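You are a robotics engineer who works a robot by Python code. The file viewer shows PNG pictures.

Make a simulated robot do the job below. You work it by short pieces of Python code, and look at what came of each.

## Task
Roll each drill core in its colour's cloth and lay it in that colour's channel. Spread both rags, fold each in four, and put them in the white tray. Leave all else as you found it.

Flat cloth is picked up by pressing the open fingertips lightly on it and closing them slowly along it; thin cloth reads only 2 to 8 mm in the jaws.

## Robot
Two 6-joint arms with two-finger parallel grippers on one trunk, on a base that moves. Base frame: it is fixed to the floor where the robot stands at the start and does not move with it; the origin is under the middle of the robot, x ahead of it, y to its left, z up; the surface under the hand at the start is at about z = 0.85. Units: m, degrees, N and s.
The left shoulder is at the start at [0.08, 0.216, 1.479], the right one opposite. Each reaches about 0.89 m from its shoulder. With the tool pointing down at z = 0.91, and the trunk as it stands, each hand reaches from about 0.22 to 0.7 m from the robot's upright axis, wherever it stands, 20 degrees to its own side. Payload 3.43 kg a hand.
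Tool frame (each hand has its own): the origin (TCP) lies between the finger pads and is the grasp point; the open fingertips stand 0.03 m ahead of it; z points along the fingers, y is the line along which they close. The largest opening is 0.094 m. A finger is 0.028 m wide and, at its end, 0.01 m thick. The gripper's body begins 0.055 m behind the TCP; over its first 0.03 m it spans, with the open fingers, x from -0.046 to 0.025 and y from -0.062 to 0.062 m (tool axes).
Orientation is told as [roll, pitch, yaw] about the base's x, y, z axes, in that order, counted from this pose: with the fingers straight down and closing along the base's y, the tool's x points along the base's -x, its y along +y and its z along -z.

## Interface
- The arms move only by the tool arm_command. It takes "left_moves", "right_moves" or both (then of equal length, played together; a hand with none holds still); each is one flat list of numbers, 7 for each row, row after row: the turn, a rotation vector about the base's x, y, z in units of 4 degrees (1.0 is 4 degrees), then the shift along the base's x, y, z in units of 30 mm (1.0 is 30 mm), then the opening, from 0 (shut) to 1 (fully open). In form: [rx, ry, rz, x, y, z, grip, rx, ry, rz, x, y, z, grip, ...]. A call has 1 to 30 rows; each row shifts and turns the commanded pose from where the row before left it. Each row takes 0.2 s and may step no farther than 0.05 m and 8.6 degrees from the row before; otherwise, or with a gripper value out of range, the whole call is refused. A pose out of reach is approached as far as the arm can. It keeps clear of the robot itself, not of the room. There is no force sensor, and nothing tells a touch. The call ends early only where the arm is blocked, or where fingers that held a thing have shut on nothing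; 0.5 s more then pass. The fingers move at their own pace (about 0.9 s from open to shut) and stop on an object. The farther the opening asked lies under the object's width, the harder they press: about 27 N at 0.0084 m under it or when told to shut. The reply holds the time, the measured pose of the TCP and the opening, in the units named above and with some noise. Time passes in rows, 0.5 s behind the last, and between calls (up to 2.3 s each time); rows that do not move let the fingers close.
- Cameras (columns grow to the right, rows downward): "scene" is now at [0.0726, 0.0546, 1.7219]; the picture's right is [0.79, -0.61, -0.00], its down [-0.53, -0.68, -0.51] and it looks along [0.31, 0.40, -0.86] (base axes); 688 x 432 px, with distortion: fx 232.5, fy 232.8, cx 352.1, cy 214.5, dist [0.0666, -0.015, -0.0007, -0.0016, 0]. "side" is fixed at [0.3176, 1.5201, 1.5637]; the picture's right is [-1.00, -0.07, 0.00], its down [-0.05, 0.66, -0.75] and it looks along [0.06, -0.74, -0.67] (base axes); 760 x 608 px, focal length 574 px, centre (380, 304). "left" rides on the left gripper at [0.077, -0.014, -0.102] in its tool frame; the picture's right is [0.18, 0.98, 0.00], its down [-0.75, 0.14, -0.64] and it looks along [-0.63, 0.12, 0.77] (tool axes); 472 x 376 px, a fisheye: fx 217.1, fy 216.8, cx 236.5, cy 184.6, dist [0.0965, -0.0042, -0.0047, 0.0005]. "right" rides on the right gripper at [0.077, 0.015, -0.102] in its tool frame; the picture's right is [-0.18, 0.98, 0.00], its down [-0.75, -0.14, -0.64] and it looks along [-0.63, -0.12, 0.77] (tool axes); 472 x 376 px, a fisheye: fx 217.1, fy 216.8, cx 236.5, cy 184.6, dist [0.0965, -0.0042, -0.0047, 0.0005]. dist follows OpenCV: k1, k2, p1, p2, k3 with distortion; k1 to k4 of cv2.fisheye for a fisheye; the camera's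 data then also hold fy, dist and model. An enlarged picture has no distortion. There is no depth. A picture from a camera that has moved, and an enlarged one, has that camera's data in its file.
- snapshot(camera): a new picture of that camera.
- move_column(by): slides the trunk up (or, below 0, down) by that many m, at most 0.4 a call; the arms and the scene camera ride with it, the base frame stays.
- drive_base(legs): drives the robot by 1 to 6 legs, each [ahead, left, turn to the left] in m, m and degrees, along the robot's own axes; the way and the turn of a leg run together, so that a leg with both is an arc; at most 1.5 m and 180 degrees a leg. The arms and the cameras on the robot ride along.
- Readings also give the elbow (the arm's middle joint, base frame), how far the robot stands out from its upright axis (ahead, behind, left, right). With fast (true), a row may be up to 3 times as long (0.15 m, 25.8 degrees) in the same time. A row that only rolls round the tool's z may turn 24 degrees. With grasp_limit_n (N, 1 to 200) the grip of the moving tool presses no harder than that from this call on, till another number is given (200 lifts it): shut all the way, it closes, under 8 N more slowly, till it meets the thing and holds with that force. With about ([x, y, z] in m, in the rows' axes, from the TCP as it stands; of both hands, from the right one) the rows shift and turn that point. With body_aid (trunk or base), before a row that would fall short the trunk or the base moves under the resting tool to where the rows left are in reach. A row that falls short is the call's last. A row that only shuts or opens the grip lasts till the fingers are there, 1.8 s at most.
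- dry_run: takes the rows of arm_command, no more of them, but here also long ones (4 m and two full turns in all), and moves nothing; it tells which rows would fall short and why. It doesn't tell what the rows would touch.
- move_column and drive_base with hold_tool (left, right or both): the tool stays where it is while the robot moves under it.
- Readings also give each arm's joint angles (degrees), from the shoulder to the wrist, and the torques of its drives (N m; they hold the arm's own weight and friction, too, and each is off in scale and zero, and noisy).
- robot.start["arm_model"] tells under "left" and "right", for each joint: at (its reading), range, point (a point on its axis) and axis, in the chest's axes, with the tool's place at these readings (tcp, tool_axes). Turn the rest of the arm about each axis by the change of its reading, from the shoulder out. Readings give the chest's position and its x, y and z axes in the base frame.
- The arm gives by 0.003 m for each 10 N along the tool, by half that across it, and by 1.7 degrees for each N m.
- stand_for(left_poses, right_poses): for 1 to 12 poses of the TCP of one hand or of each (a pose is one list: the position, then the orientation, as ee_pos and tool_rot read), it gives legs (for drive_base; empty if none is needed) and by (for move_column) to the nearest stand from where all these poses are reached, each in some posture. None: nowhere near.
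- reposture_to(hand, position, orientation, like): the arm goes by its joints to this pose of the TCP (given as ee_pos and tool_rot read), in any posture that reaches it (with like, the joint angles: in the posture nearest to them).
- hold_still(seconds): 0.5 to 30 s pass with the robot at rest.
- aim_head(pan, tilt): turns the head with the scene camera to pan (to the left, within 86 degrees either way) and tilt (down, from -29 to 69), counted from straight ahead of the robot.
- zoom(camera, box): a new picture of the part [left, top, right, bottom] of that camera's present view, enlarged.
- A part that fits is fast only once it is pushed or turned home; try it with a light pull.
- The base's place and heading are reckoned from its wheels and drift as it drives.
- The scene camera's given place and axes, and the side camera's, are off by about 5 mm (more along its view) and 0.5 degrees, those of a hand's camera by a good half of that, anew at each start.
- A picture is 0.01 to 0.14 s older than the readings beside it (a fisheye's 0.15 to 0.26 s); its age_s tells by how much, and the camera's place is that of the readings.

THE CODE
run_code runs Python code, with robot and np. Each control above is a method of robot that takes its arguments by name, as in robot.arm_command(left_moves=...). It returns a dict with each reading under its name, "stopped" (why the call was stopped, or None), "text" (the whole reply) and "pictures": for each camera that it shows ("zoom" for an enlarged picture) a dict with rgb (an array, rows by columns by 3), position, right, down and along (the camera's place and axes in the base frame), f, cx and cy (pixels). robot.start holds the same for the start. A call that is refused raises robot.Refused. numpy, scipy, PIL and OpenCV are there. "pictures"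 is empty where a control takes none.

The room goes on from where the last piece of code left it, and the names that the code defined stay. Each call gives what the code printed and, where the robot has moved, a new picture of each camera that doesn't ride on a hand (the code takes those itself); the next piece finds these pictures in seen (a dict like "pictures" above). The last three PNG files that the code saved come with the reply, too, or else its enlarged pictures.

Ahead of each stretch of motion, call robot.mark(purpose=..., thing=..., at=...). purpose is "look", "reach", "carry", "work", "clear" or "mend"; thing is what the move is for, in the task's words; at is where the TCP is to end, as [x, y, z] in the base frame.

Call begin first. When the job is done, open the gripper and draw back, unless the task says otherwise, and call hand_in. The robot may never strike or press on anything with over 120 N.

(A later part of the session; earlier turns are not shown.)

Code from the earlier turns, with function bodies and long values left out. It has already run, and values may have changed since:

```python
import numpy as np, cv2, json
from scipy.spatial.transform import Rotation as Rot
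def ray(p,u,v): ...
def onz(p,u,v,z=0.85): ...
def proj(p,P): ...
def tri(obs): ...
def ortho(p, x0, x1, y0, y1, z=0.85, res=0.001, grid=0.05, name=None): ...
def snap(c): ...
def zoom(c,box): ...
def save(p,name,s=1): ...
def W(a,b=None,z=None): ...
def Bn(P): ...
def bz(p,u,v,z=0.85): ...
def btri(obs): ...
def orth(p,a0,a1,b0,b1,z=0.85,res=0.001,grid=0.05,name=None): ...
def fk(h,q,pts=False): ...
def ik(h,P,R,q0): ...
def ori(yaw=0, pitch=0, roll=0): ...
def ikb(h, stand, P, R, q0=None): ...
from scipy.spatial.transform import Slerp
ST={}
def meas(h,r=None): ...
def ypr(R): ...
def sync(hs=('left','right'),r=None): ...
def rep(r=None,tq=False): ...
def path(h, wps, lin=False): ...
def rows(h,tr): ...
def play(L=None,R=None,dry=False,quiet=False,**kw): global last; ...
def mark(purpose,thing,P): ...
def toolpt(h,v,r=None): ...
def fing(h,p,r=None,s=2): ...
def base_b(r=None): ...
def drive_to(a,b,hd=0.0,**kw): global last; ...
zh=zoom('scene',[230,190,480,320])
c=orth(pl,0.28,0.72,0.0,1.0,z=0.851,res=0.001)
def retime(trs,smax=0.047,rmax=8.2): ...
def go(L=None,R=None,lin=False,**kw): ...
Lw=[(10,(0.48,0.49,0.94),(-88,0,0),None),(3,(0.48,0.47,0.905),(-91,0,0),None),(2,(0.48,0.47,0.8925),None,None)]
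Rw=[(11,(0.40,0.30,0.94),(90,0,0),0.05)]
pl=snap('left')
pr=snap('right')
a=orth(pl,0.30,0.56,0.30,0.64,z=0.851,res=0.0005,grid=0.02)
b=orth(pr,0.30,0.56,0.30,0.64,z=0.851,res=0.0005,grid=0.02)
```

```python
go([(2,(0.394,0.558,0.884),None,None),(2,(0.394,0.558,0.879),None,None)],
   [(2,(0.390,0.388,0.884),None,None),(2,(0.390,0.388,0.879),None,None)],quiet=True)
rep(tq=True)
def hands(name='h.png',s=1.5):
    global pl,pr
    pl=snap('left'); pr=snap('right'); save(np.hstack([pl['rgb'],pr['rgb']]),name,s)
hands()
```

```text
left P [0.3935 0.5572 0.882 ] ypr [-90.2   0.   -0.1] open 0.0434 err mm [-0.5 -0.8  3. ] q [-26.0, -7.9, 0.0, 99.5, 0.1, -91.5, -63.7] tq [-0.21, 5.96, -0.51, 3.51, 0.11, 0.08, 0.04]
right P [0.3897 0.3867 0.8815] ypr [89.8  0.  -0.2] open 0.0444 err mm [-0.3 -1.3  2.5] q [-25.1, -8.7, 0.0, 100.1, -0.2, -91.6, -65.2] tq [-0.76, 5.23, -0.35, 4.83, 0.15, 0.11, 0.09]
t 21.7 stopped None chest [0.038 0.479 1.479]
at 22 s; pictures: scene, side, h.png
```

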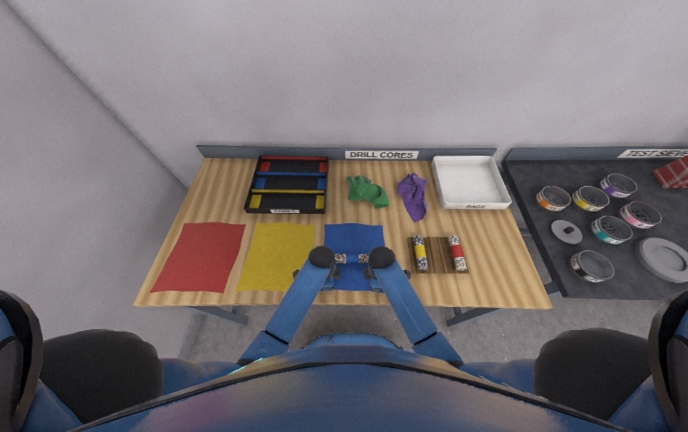

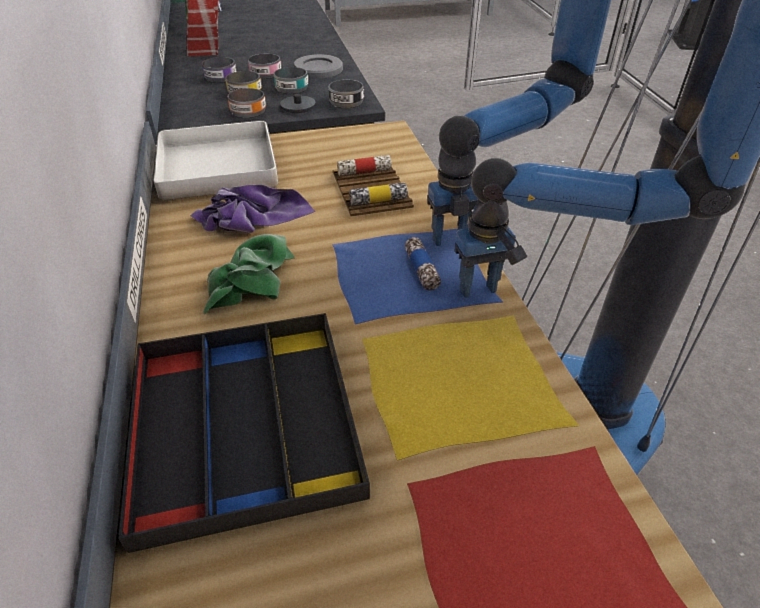

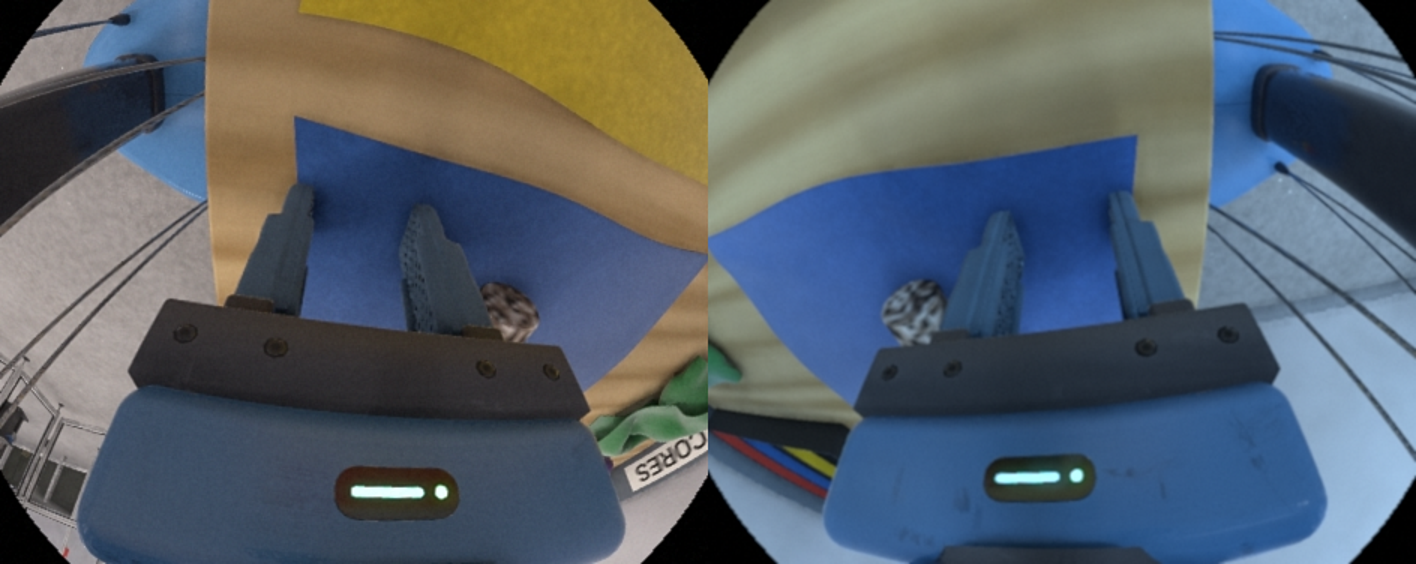

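```python
mark('work','near edge of the blue cloth',(0.413,0.558,0.88))
def pinch_tr(h,shift,n=8,gend=0.012):
    s=ST[h]; tr=[]; shift=np.array(shift,float)
    gs=list(np.linspace(s['g'],gend,n+1)[1:])+[0,0,0]
    fr=[0]+[(s['g']-max(g,0.004))/(s['g']-0.004) for g in gs[:-1]]
    return [(s['P']+shift*f,s['R'],g) for f,g in zip(fr,gs)]
play(pinch_tr('left',(0.019,0,0)),pinch_tr('right',(0.019,0,0)),quiet=True); rep(tq=True)
hands(); z=zoom('side',[380,200,530,320]); save(z,'z.png')
```

```text
left P [0.4116 0.5566 0.8821] ypr [-89.9  -0.   -0.1] open 0.0028 err mm [-1.4 -1.4  3.1] q [-24.6, -5.3, 0.0, 96.9, 0.2, -91.7, -64.7] tq [0.31, 7.87, -0.31, 3.83, -0.32, 0.36, -0.04]
right P [0.4073 0.3871 0.8815] ypr [89.9  0.3  0. ] open 0.0032 err mm [-1.7 -0.9  2.5] q [-23.6, -6.0, 0.0, 97.5, 0.2, -91.9, -66.8] tq [-0.54, 6.46, -0.63, 5.39, -0.07, 0.34, 0.08]
t 24.5 stopped None chest [0.038 0.479 1.479]
at 25 s; pictures: scene, side, h.png, z.png
```

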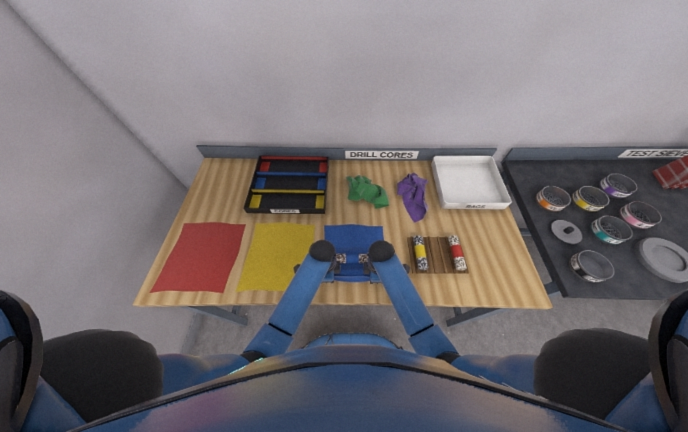

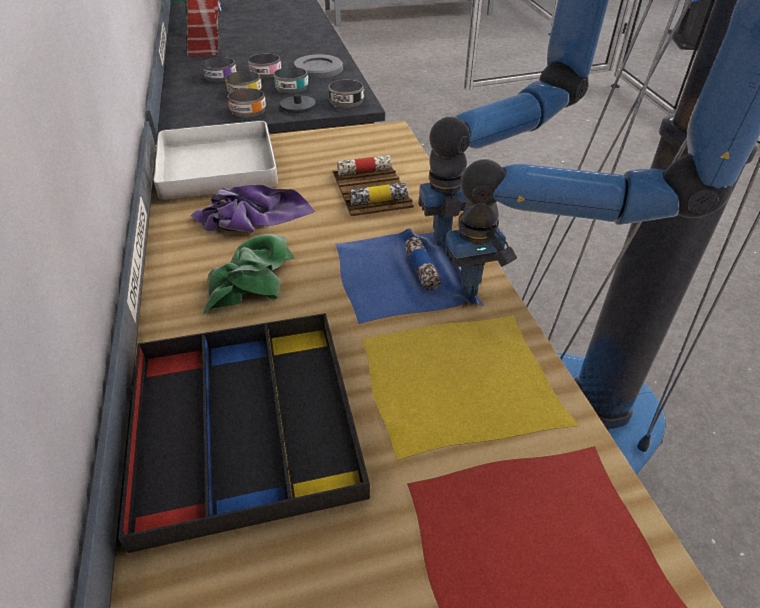

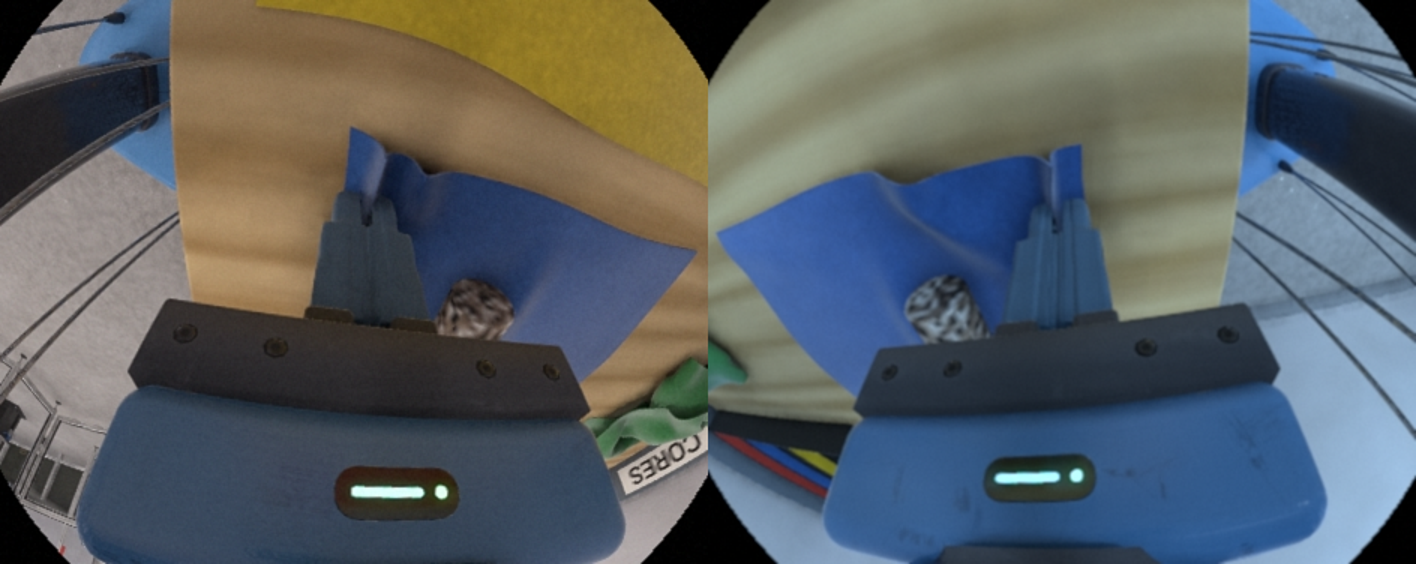

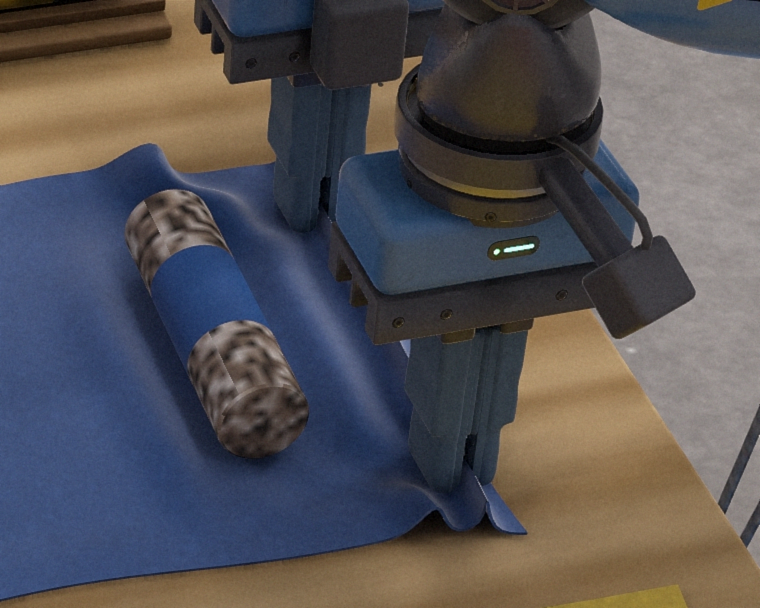

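```python
def tcp(tip,E):
    E=(list(np.atleast_1d(E))+[0,0])[:3]
    return np.array(tip,float)-ori(*E)@np.array([0,0,0.03])
def tw(n,tip,E,g=None): return (n,tcp(tip,E),E,g)
def flap(C,b,yaw):
    pts=[(2,-0.065,0.002,0),(2,-0.049,0.022,3),(2,-0.020,0.035,9),(2,0.005,0.031,15),(3,0.025,0.019,20)]
    return [tw(n,(C+da,b,0.8697+dz),(yaw,p,0)) for n,da,dz,p in pts]
mark('work','blue cloth over the blue drill core',tcp((0.507,0.558,0.889),(-90,20,0)))
go(flap(0.482,0.558,-90),flap(0.482,0.388,90),dry=True)
go(flap(0.482,0.558,-90),flap(0.482,0.388,90))
hands(); z=zoom('side',[340,200,490,320]); save(z,'z.png'); z=zoom('scene',[305,215,405,295]); save(z,'z2.png')
```

```text
left rows 11 max step 0.0175 max turn 3.2
right rows 11 max step 0.0175 max turn 3.2
every row is in reach
left P [0.5167 0.5569 0.9181] ypr [-90.   20.    0.2] open 0.0028 err mm [-0.6 -1.1  1.2] q [-15.9, 21.8, 0.0, 66.7, 5.6, -107.7, -72.7]
right P [0.5167 0.3869 0.9173] ypr [89.9 20.1  0. ] open 0.0028 err mm [-0.6 -1.1  0.4] q [-15.3, 21.9, 0.0, 66.3, 5.3, -107.7, -74.4]
t 27.2 stopped None chest [0.039 0.479 1.479]
at 27 s; pictures: scene, side, h.png, z.png, z2.png
```

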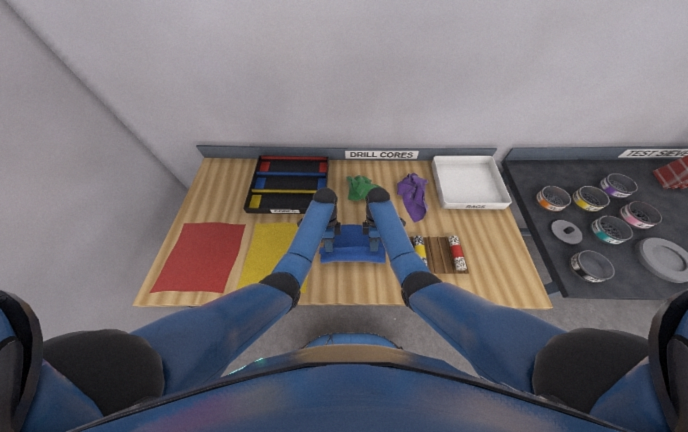

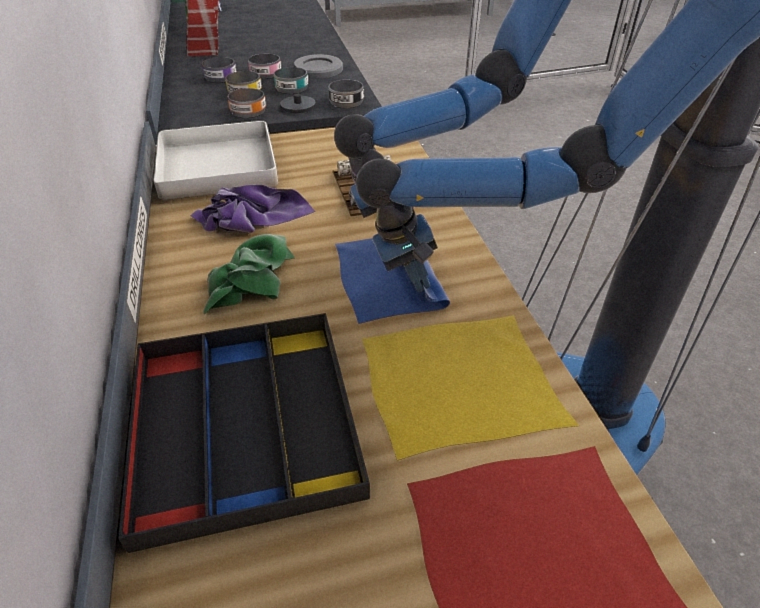

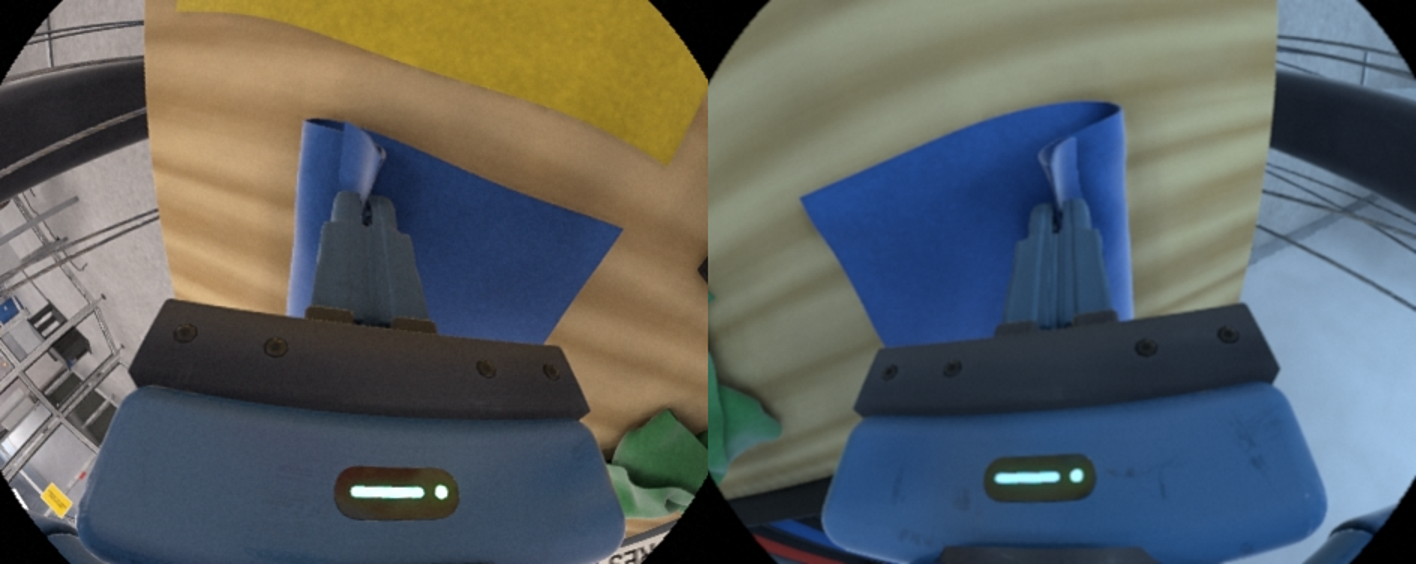

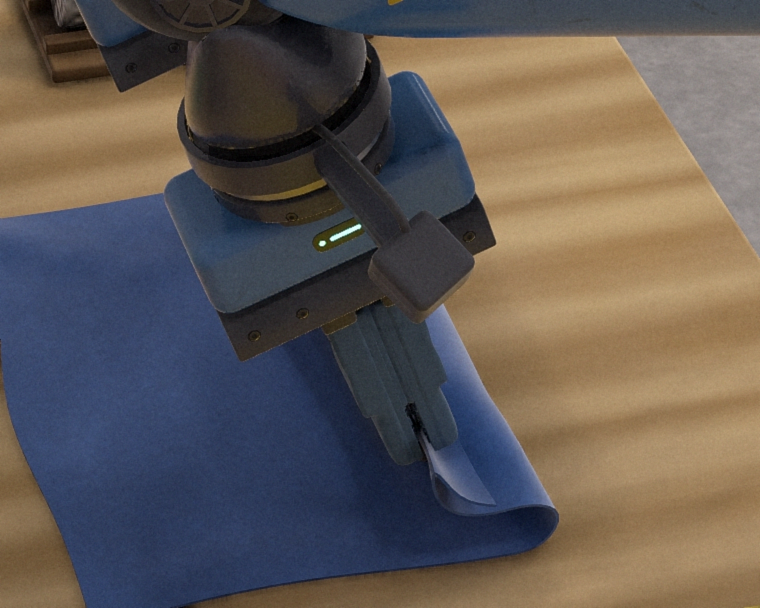

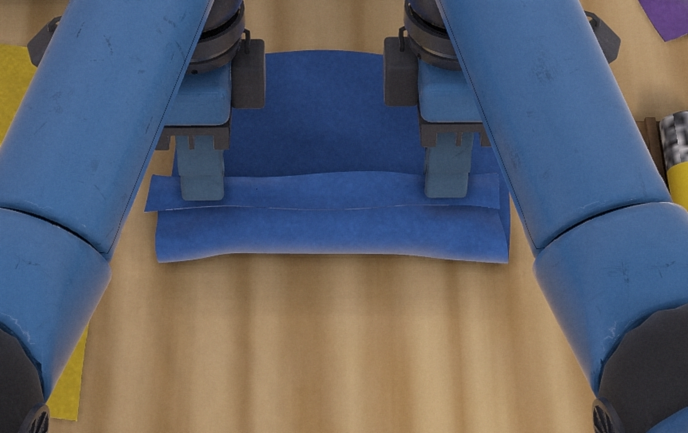

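```python
mark('clear','blue cloth',(0.43,0.68,0.94))
def rel(b,yaw): return [tw(2,(0.517,b,0.887),(yaw,20,0),0.024),tw(2,(0.530,b,0.900),(yaw,18,0),0.03),tw(2,(0.535,b,0.93),(yaw,10,0),0.035)]
go(rel(0.558,-90)+[(5,(0.48,0.65,0.96),(-90,0,0),0.06),(4,(0.43,0.68,0.94),None,0.07)],
   rel(0.388,90)+[(5,(0.48,0.43,0.965),(40,0,0),0.07),(4,(0.44,0.47,0.945),(0,0,0),0.08)])
hands(); z=zoom('side',[340,215,490,335]); save(z,'z.png'); z=zoom('scene',[305,215,405,295]); save(z,'z2.png')
```

```text
left P [0.4296 0.6791 0.9411] ypr [-89.8   0.1  -0.2] open 0.07 err mm [-0.4 -0.9  1.1] q [-2.1, -7.2, 0.0, 109.5, 0.2, -102.4, -87.2]
right P [0.4389 0.4694 0.9451] ypr [ 0.  -0.3  0. ] open 0.0801 err mm [-1.1 -0.6  0.1] q [-33.3, 4.2, 0.0, 97.9, -0.1, -101.8, 32.8]
t 31.5 stopped None chest [0.039 0.479 1.479]
at 31 s; pictures: scene, side, h.png, z.png, z2.png
```

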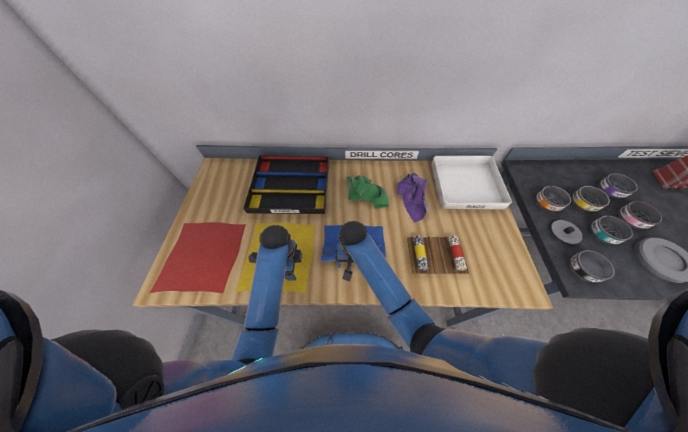

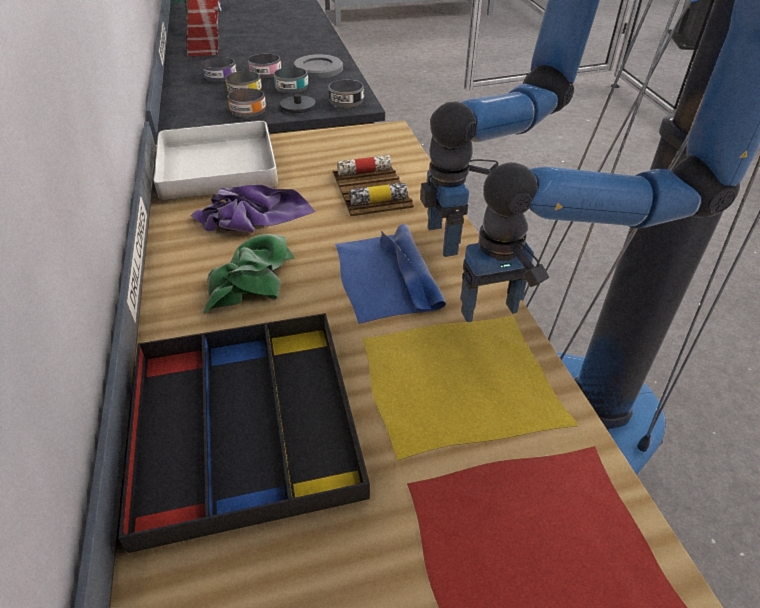

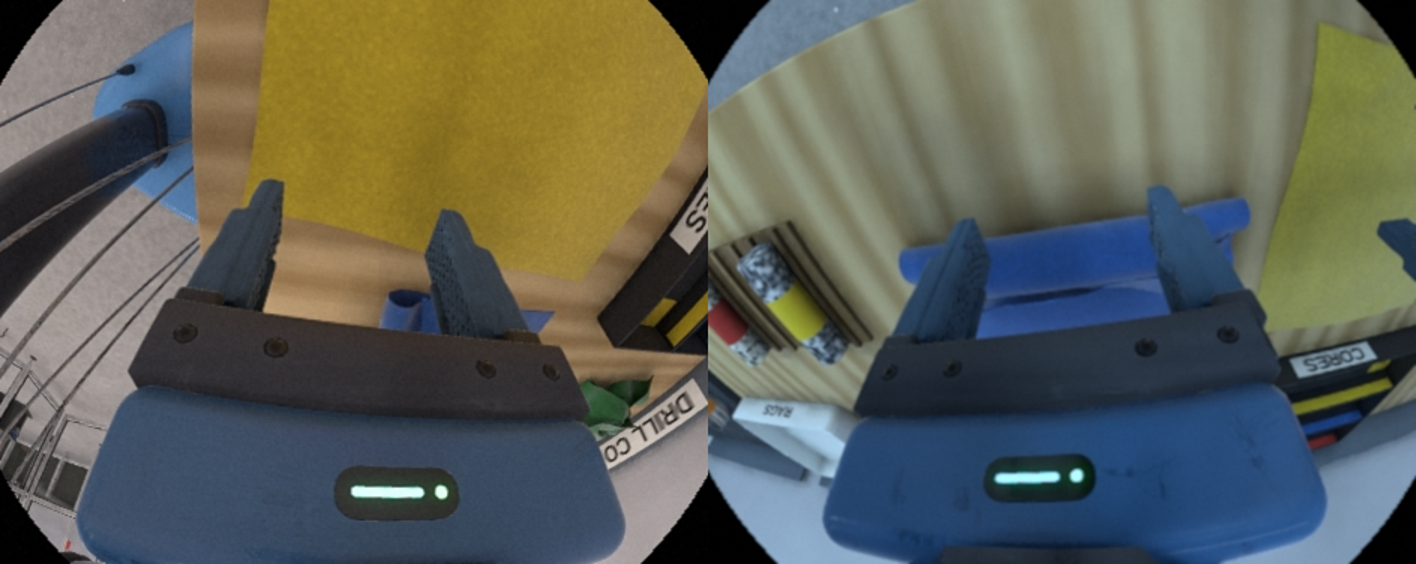

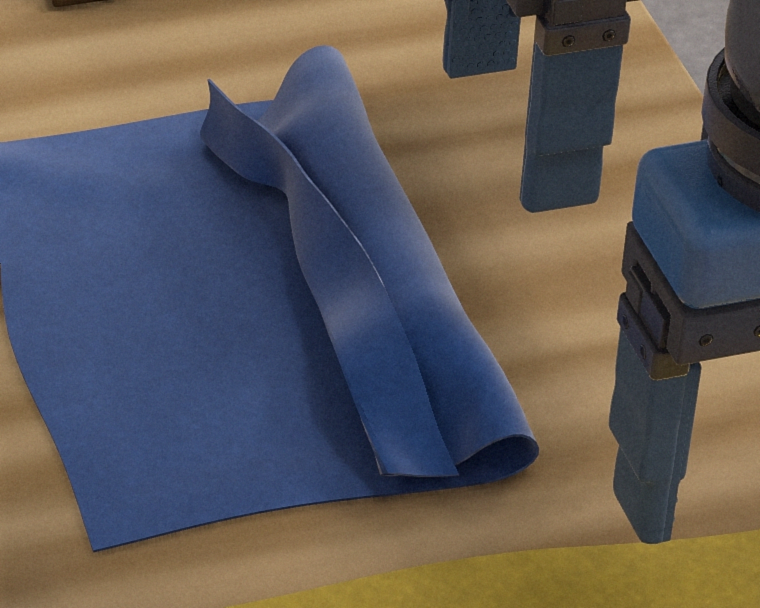

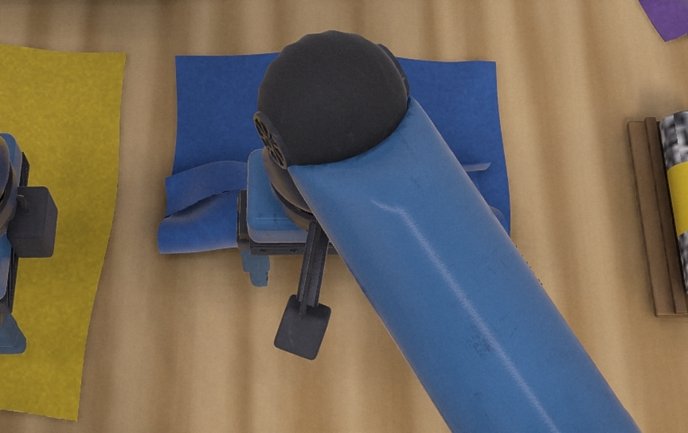

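```python
def rollpos(p,u,v,R=0.0195,zc=0.8697,side=-1):
    o,d=ray(p,u,v); o=Bn(o); d=Bn(d)
    d2=np.array([d[0],d[2]]); d2/=np.linalg.norm(d2)
    n=np.array([-d2[1],d2[0]])  # normal, pointing to +a
    ac=o[0]+((-side)*R-(zc-o[2])*n[1])/n[0]
    t=((ac-o[0])*d[0]+(zc-o[2])*d[2])/(d[0]**2+d[2]**2)
    return round(ac,4),round(o[1]+t*d[1],4)
def bluemask(im):
    h=cv2.cvtColor(im,cv2.COLOR_RGB2HSV); return (h[...,0]>100)&(h[...,0]<125)&(h[...,1]>90)
m=bluemask(pr['rgb'])
for u in (135,150,195,215,235,255,275,288,325,345):
    v=np.argmax(m[100:,u])+100-0.5; print(u,v,rollpos(pr,u,v))
zr=zoom('right',[110,70,390,280]); save(zr,'z.png')
orth(zr,0.42,0.58,0.32,0.62,z=0.87,res=0.0004,grid=0.02,name='o.png')
```

```text
135 165.5 (np.float64(0.4833), np.float64(0.3513))
150 163.5 (np.float64(0.4845), np.float64(0.3697))
195 157.5 (np.float64(0.4873), np.float64(0.4201))
215 154.5 (np.float64(0.4879), np.float64(0.4412))
235 151.5 (np.float64(0.4882), np.float64(0.4616))
255 148.5 (np.float64(0.4884), np.float64(0.4816))
275 145.5 (np.float64(0.4884), np.float64(0.5016))
288 143.5 (np.float64(0.4883), np.float64(0.5146))
325 136.5 (np.float64(0.4861), np.float64(0.5522))
345 132.5 (np.float64(0.4845), np.float64(0.5731))
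at 31 s; pictures: z.png, o.png
```

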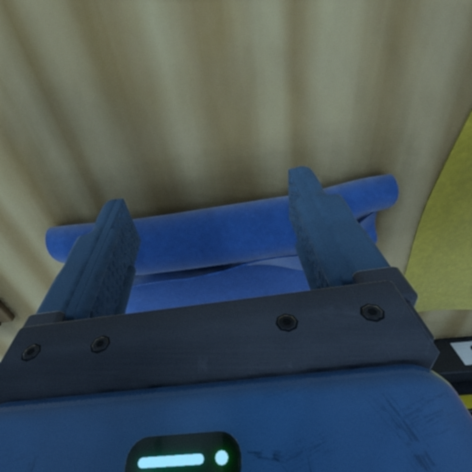

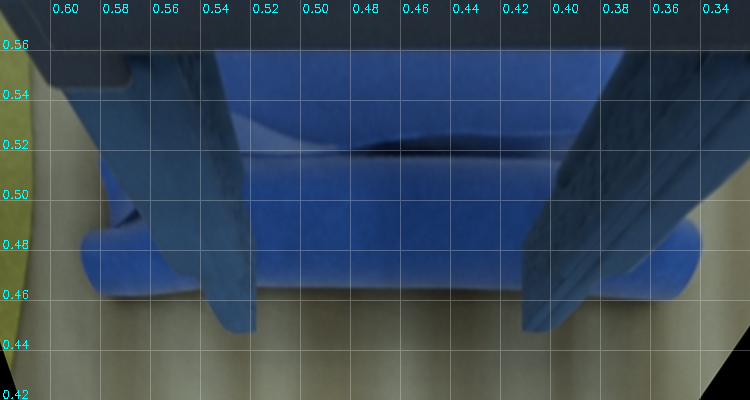

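```python
def stroke(ac,b,R=0.0195,zc=0.870,psi0=-75,psi1=35,p=-10,press=0.0015,n=11,yaw=0,g=0.08,maxd=None,wf=0.026):
    pr_=np.radians(p); f=np.array([np.cos(pr_),-np.sin(pr_)])
    s1=R*np.radians(p-psi0); s2=s1+wf; s3=s2+R*np.radians(psi1-p)
    if maxd: s3=min(s3,maxd)
    out=[]
    for s in np.linspace(0,s3,n+1):
        if s<=s1: psi=np.radians(psi0)+s/R; off=wf/2
        elif s<=s2: psi=pr_; off=wf/2-(s-s1)
        else: psi=pr_+(s-s2)/R; off=-wf/2
        pe=press*np.clip((np.degrees(psi)+75)/35,0,1)
        c=np.array([ac+s,zc])+(R-pe)*np.array([np.sin(psi),np.cos(psi)])
        T=c-off*f
        out.append(tw(1,(T[0],b,T[1]),(yaw,p,0),g))
    return out,s3
def shift(w,n,d): return (n,np.array(w[1])+np.array(d),w[2],w[3])
sk,d=stroke(0.488,0.47); print(d,[w[1].round(3) for w in sk])
nx,_=stroke(0.488+d,0.47)
mark('work','roll the blue drill core in its cloth',sk[-1][1])
wp=[shift(sk[0],4,(-0.008,0,0.002)),shift(sk[0],1,(0,0,0))]+sk[1:]+[shift(sk[-1],2,(0.002,0,0.02)),shift(nx[0],4,(-0.008,0,0.04))]
go(R=wp)
hands(); z=zoom('side',[320,215,470,335]); save(z,'z.png')
```

```text
0.06343731245527837 [array([0.451, 0.47 , 0.902]), array([0.46 , 0.47 , 0.907]), array([0.47 , 0.47 , 0.911]), array([0.48 , 0.47 , 0.914]), array([0.491, 0.47 , 0.915]), array([0.502, 0.47 , 0.916]), array([0.514, 0.47 , 0.917]), array([0.525, 0.47 , 0.918]), array([0.537, 0.47 , 0.919]), array([0.548, 0.47 , 0.92 ]), array([0.559, 0.47 , 0.919]), array([0.569, 0.47 , 0.917])]
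left P [0.4297 0.6791 0.9408] ypr [-89.8   0.2  -0.2] open 0.07 err mm [-0.3 -0.9  0.8] q [-2.1, -7.2, 0.0, 109.5, 0.2, -102.4, -87.2]
right P [0.5063 0.4689 0.9427] ypr [  0.  -10.1   0. ] open 0.0801 err mm [-0.3 -1.1  0.4] q [-30.8, 8.4, 0.0, 91.7, -5.1, -91.3, 29.8]
t 36.4 stopped None chest [0.04  0.479 1.479]
at 37 s; pictures: scene, side, h.png, z.png
```

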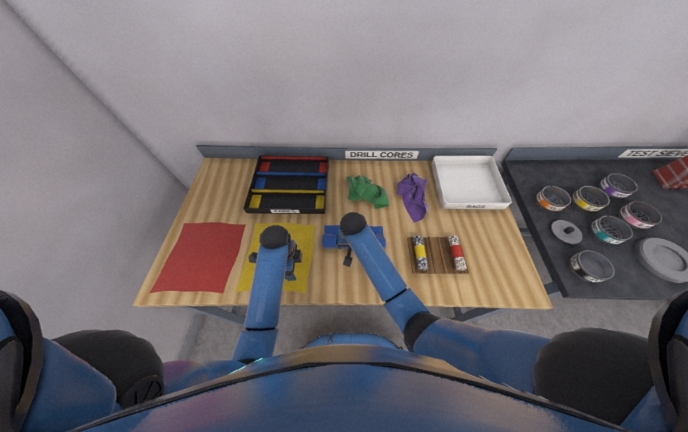

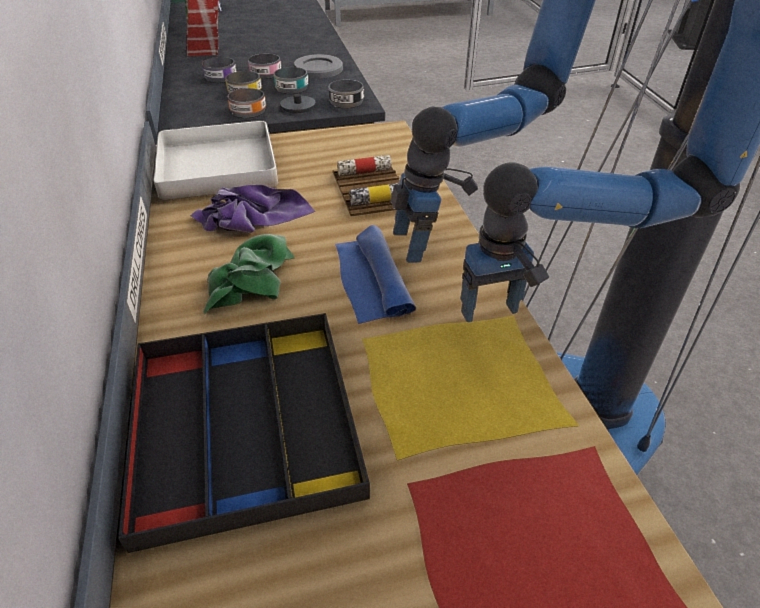

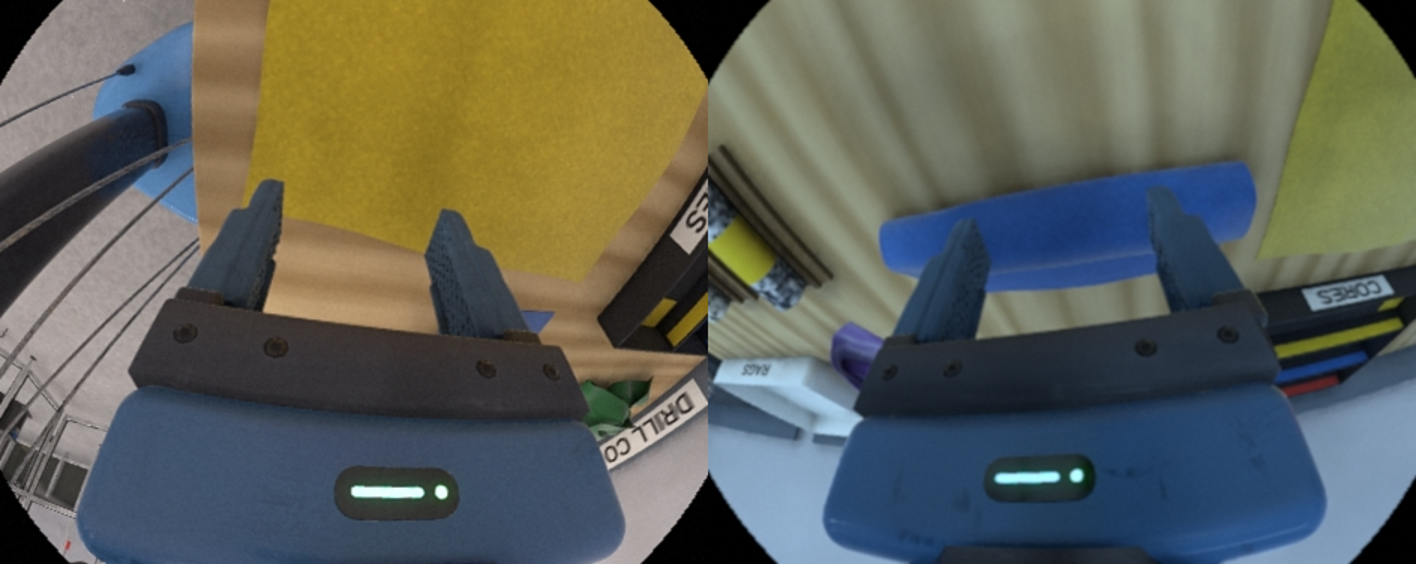

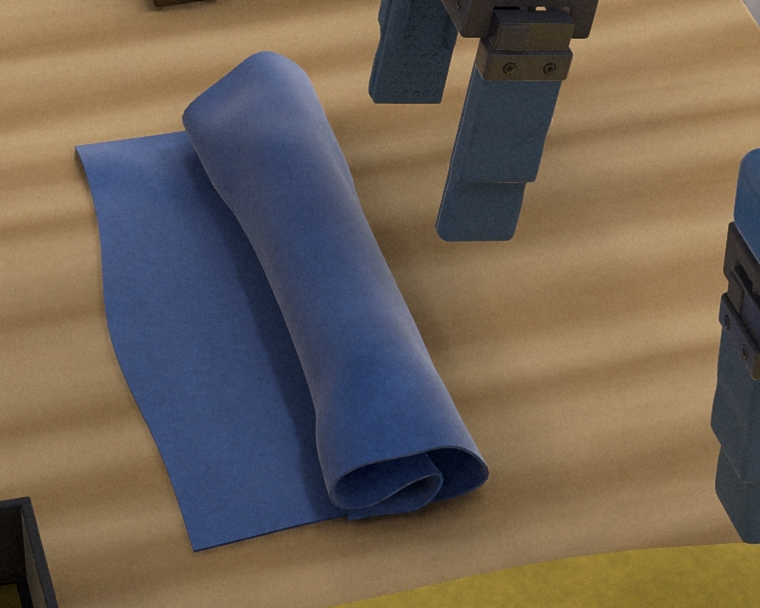

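```python
m=bluemask(pr['rgb'])
for u in (125,150,195,215,235,255,275,288,325,345):
    v=np.argmax(m[80:,u])+80-0.5; print(u,v,rollpos(pr,u,v,R=0.0205,zc=0.871))
zr=zoom('right',[100,60,390,280]); save(zr,'z.png')
orth(zr,0.48,0.68,0.32,0.62,z=0.851,res=0.0004,grid=0.02,name='o.png')
print(bz(z,76,146),bz(z,194,549))
for uv in [(235,215),(265,270),(300,360)]: print('front',rollpos(z,*uv,R=0.0205,zc=0.871,side=1))
```

```text
125 145.5 (np.float64(0.5388), np.float64(0.3519))
150 141.5 (np.float64(0.5411), np.float64(0.3805))
195 130.5 (np.float64(0.5395), np.float64(0.4288))
215 126.5 (np.float64(0.5393), np.float64(0.4482))
235 122.5 (np.float64(0.5389), np.float64(0.4671))
255 119.5 (np.float64(0.5393), np.float64(0.4854))
275 116.5 (np.float64(0.5394), np.float64(0.5037))
288 114.5 (np.float64(0.5392), np.float64(0.5156))
325 110.5 (np.float64(0.54), np.float64(0.5505))
345 107.5 (np.float64(0.5391), np.float64(0.5701))
[0.6306 0.3595 0.85  ] [0.6347 0.6095 0.85  ]
front (np.float64(0.5614), np.float64(0.4419))
front (np.float64(0.558), np.float64(0.4789))
front (np.float64(0.5578), np.float64(0.5349))
at 37 s; pictures: z.png, o.png
```

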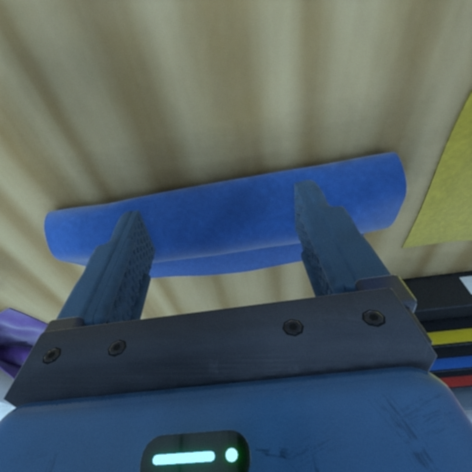

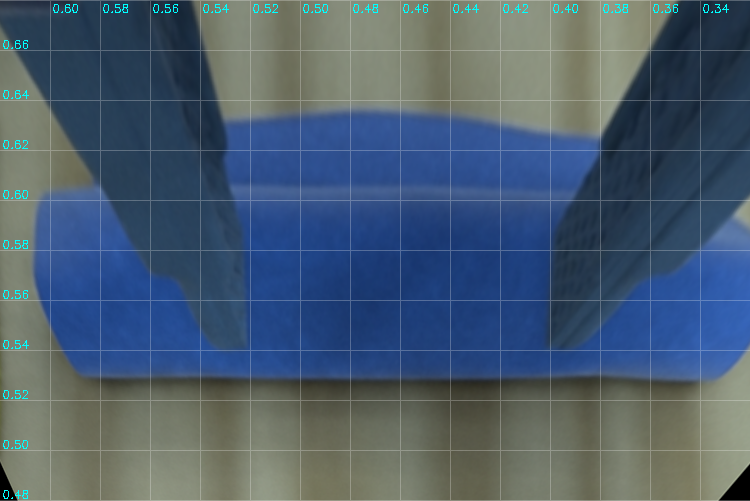

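```python
def stroke(ac,b,R=0.0195,zc=0.870,lead=0.0,psi1=35,p=-10,press=0.0015,n=11,yaw=0,g=0.08,maxd=None,wf=0.026,psi0=None):
    # the roll runs along the finger: front face (lead), front corner, tip, rear corner
    pr_=np.radians(p); f=np.array([np.cos(pr_),-np.sin(pr_)]); u=np.array([-np.sin(pr_),-np.cos(pr_)])
    psi0=p-90 if psi0 is None else psi0
    s0=lead; s1=s0+R*np.radians(p-psi0); s2=s1+wf; s3=s2+R*np.radians(psi1-p)
    if maxd: s3=min(s3,maxd)
    out=[]
    for s in np.linspace(0,s3,n+1):
        up=0
        if s<=s0: psi=np.radians(psi0); off=wf/2; up=s0-s
        elif s<=s1: psi=np.radians(psi0)+(s-s0)/R; off=wf/2
        elif s<=s2: psi=pr_; off=wf/2-(s-s1)
        else: psi=pr_+(s-s2)/R; off=-wf/2
        pe=press*np.clip((np.degrees(psi)+75)/35,0,1)
        c=np.array([ac+s,zc])+(R-pe)*np.array([np.sin(psi),np.cos(psi)])
        T=c-off*f+up*u
        out.append(tw(1,(T[0],b,T[1]),(yaw,p,0),g))
    return out,s3
sk,d=stroke(0.550,0.47,R=0.0205,zc=0.871,lead=0.006,psi1=42,n=14); print(d,[w[1].round(3) for w in sk])
mark('work','roll the blue drill core in its cloth',sk[-1][1])
wp=[shift(sk[0],4,(-0.014,0,0.002)),shift(sk[0],1,(0,0,0))]+sk[1:]+[shift(sk[-1],2,(0.0,0,0.022))]
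go(R=wp,dry=True)
go(R=wp)
hands(); z=zoom('side',[280,215,430,335]); save(z,'z.png')
```

```text
0.08280653452555493 [array([0.513, 0.47 , 0.889]), array([0.518, 0.47 , 0.895]), array([0.523, 0.47 , 0.901]), array([0.531, 0.47 , 0.906]), array([0.541, 0.47 , 0.911]), array([0.551, 0.47 , 0.914]), array([0.562, 0.47 , 0.916]), array([0.573, 0.47 , 0.918]), array([0.585, 0.47 , 0.919]), array([0.597, 0.47 , 0.92 ]), array([0.608, 0.47 , 0.921]), array([0.62 , 0.47 , 0.922]), array([0.632, 0.47 , 0.922]), array([0.643, 0.47 , 0.92 ]), array([0.653, 0.47 , 0.917])]
right rows 21 max step 0.0177 max turn 0.0
every row is in reach
left P [0.4297 0.6791 0.9407] ypr [-89.8   0.2  -0.2] open 0.07 err mm [-0.3 -0.9  0.7] q [-2.1, -7.2, 0.0, 109.5, 0.2, -102.4, -87.2]
right P [0.6528 0.4691 0.9391] ypr [  0.  -10.1   0. ] open 0.0801 err mm [-0.3 -0.9  0.2] q [-23.0, 32.2, 0.0, 55.3, -3.9, -78.2, 22.9]
t 41.6 stopped None chest [0.04  0.479 1.479]
at 42 s; pictures: scene, side, h.png, z.png
```

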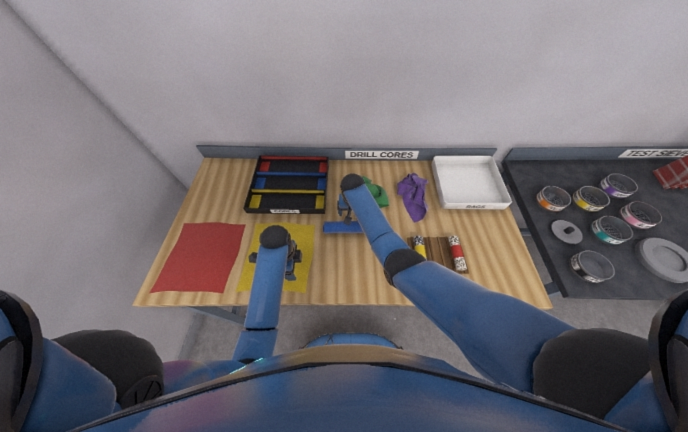

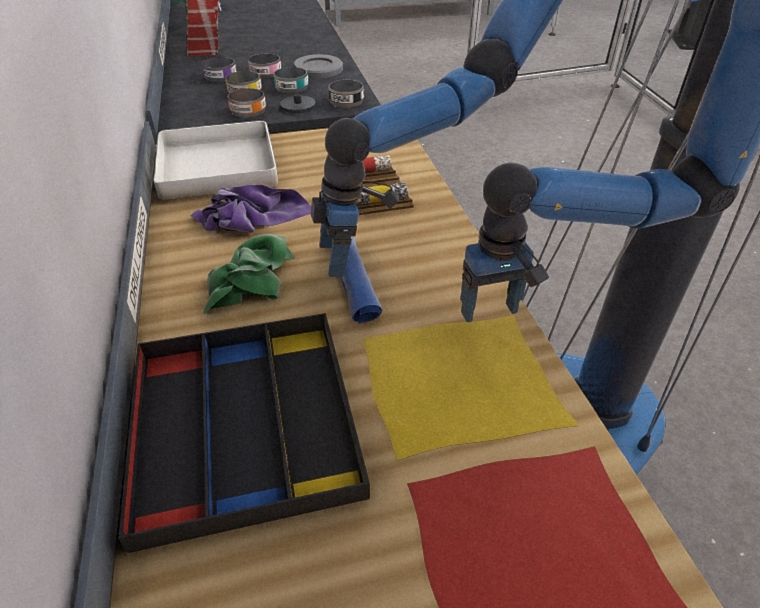

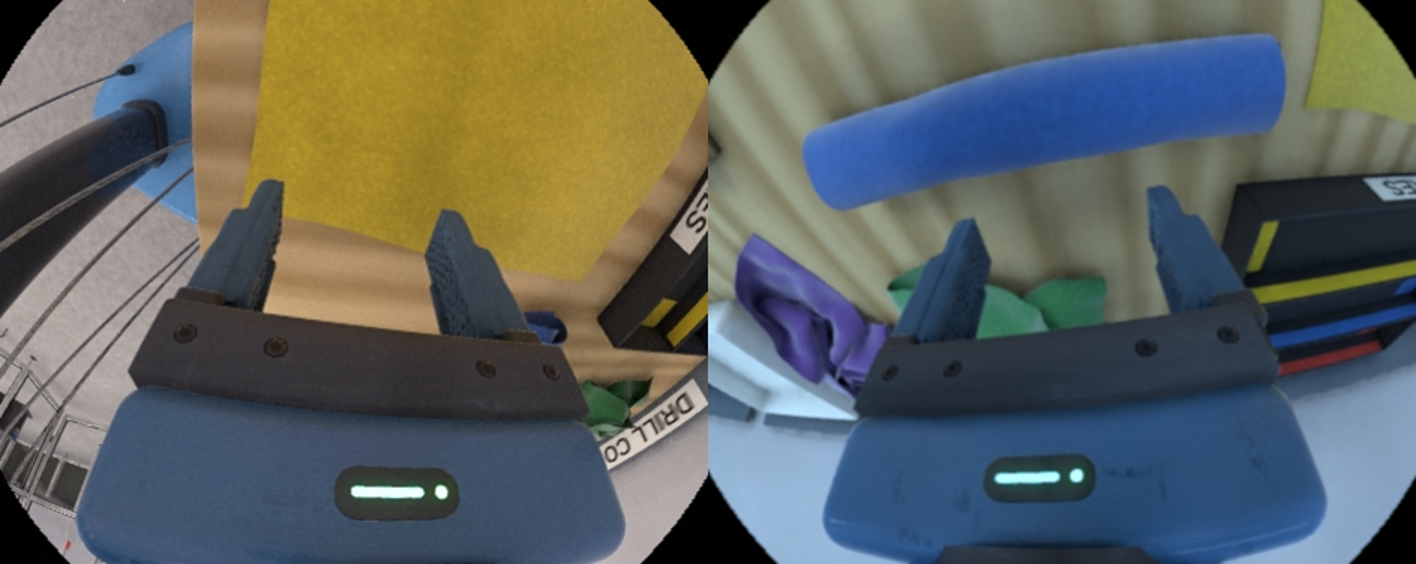

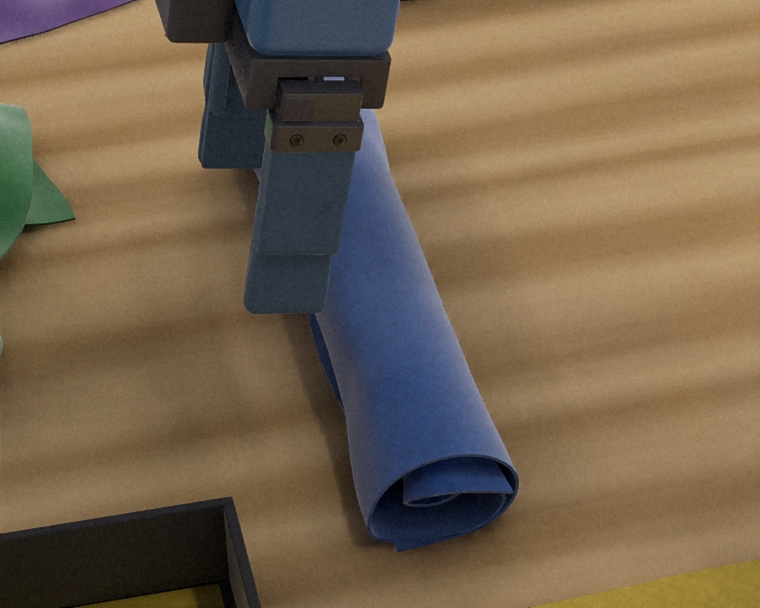

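```python
m=bluemask(pr['rgb'])
for u in (80,110,150,195,235,275,310,345,370):
    col=m[10:150,u]; v=np.argmax(col)+10; v2=v+np.argmin(m[v:150,u]); print(u,rollpos(pr,u,v-.5,R=0.022,zc=0.872),rollpos(pr,u,v2-.5,R=0.022,zc=0.872,side=1))
zs1=zoom('side',[460,0,760,480]); save(zs1,'z.png'); zl=zoom('left',[0,0,200,330]); save(zl,'z2.png')
zh=zoom('scene',[230,140,400,245])
orth(zh,0.58,1.05,0.3,1.0,z=0.89,res=0.0008,name='o.png')
```

```text
80 (np.float64(0.613), np.float64(0.3557)) (np.float64(0.6107), np.float64(0.3354))
110 (np.float64(0.6148), np.float64(0.3852)) (np.float64(0.6165), np.float64(0.3665))
150 (np.float64(0.6155), np.float64(0.4195)) (np.float64(0.6171), np.float64(0.4051))
195 (np.float64(0.6146), np.float64(0.4536)) (np.float64(0.6183), np.float64(0.4421))
235 (np.float64(0.6151), np.float64(0.4811)) (np.float64(0.6181), np.float64(0.4724))
275 (np.float64(0.6154), np.float64(0.508)) (np.float64(0.6185), np.float64(0.5016))
310 (np.float64(0.6145), np.float64(0.5321)) (np.float64(0.6166), np.float64(0.5275))
345 (np.float64(0.6138), np.float64(0.5574)) (np.float64(0.6163), np.float64(0.5545))
370 (np.float64(0.6125), np.float64(0.5766)) (np.float64(0.6162), np.float64(0.5753))
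at 42 s; pictures: z.png, z2.png, o.png
```

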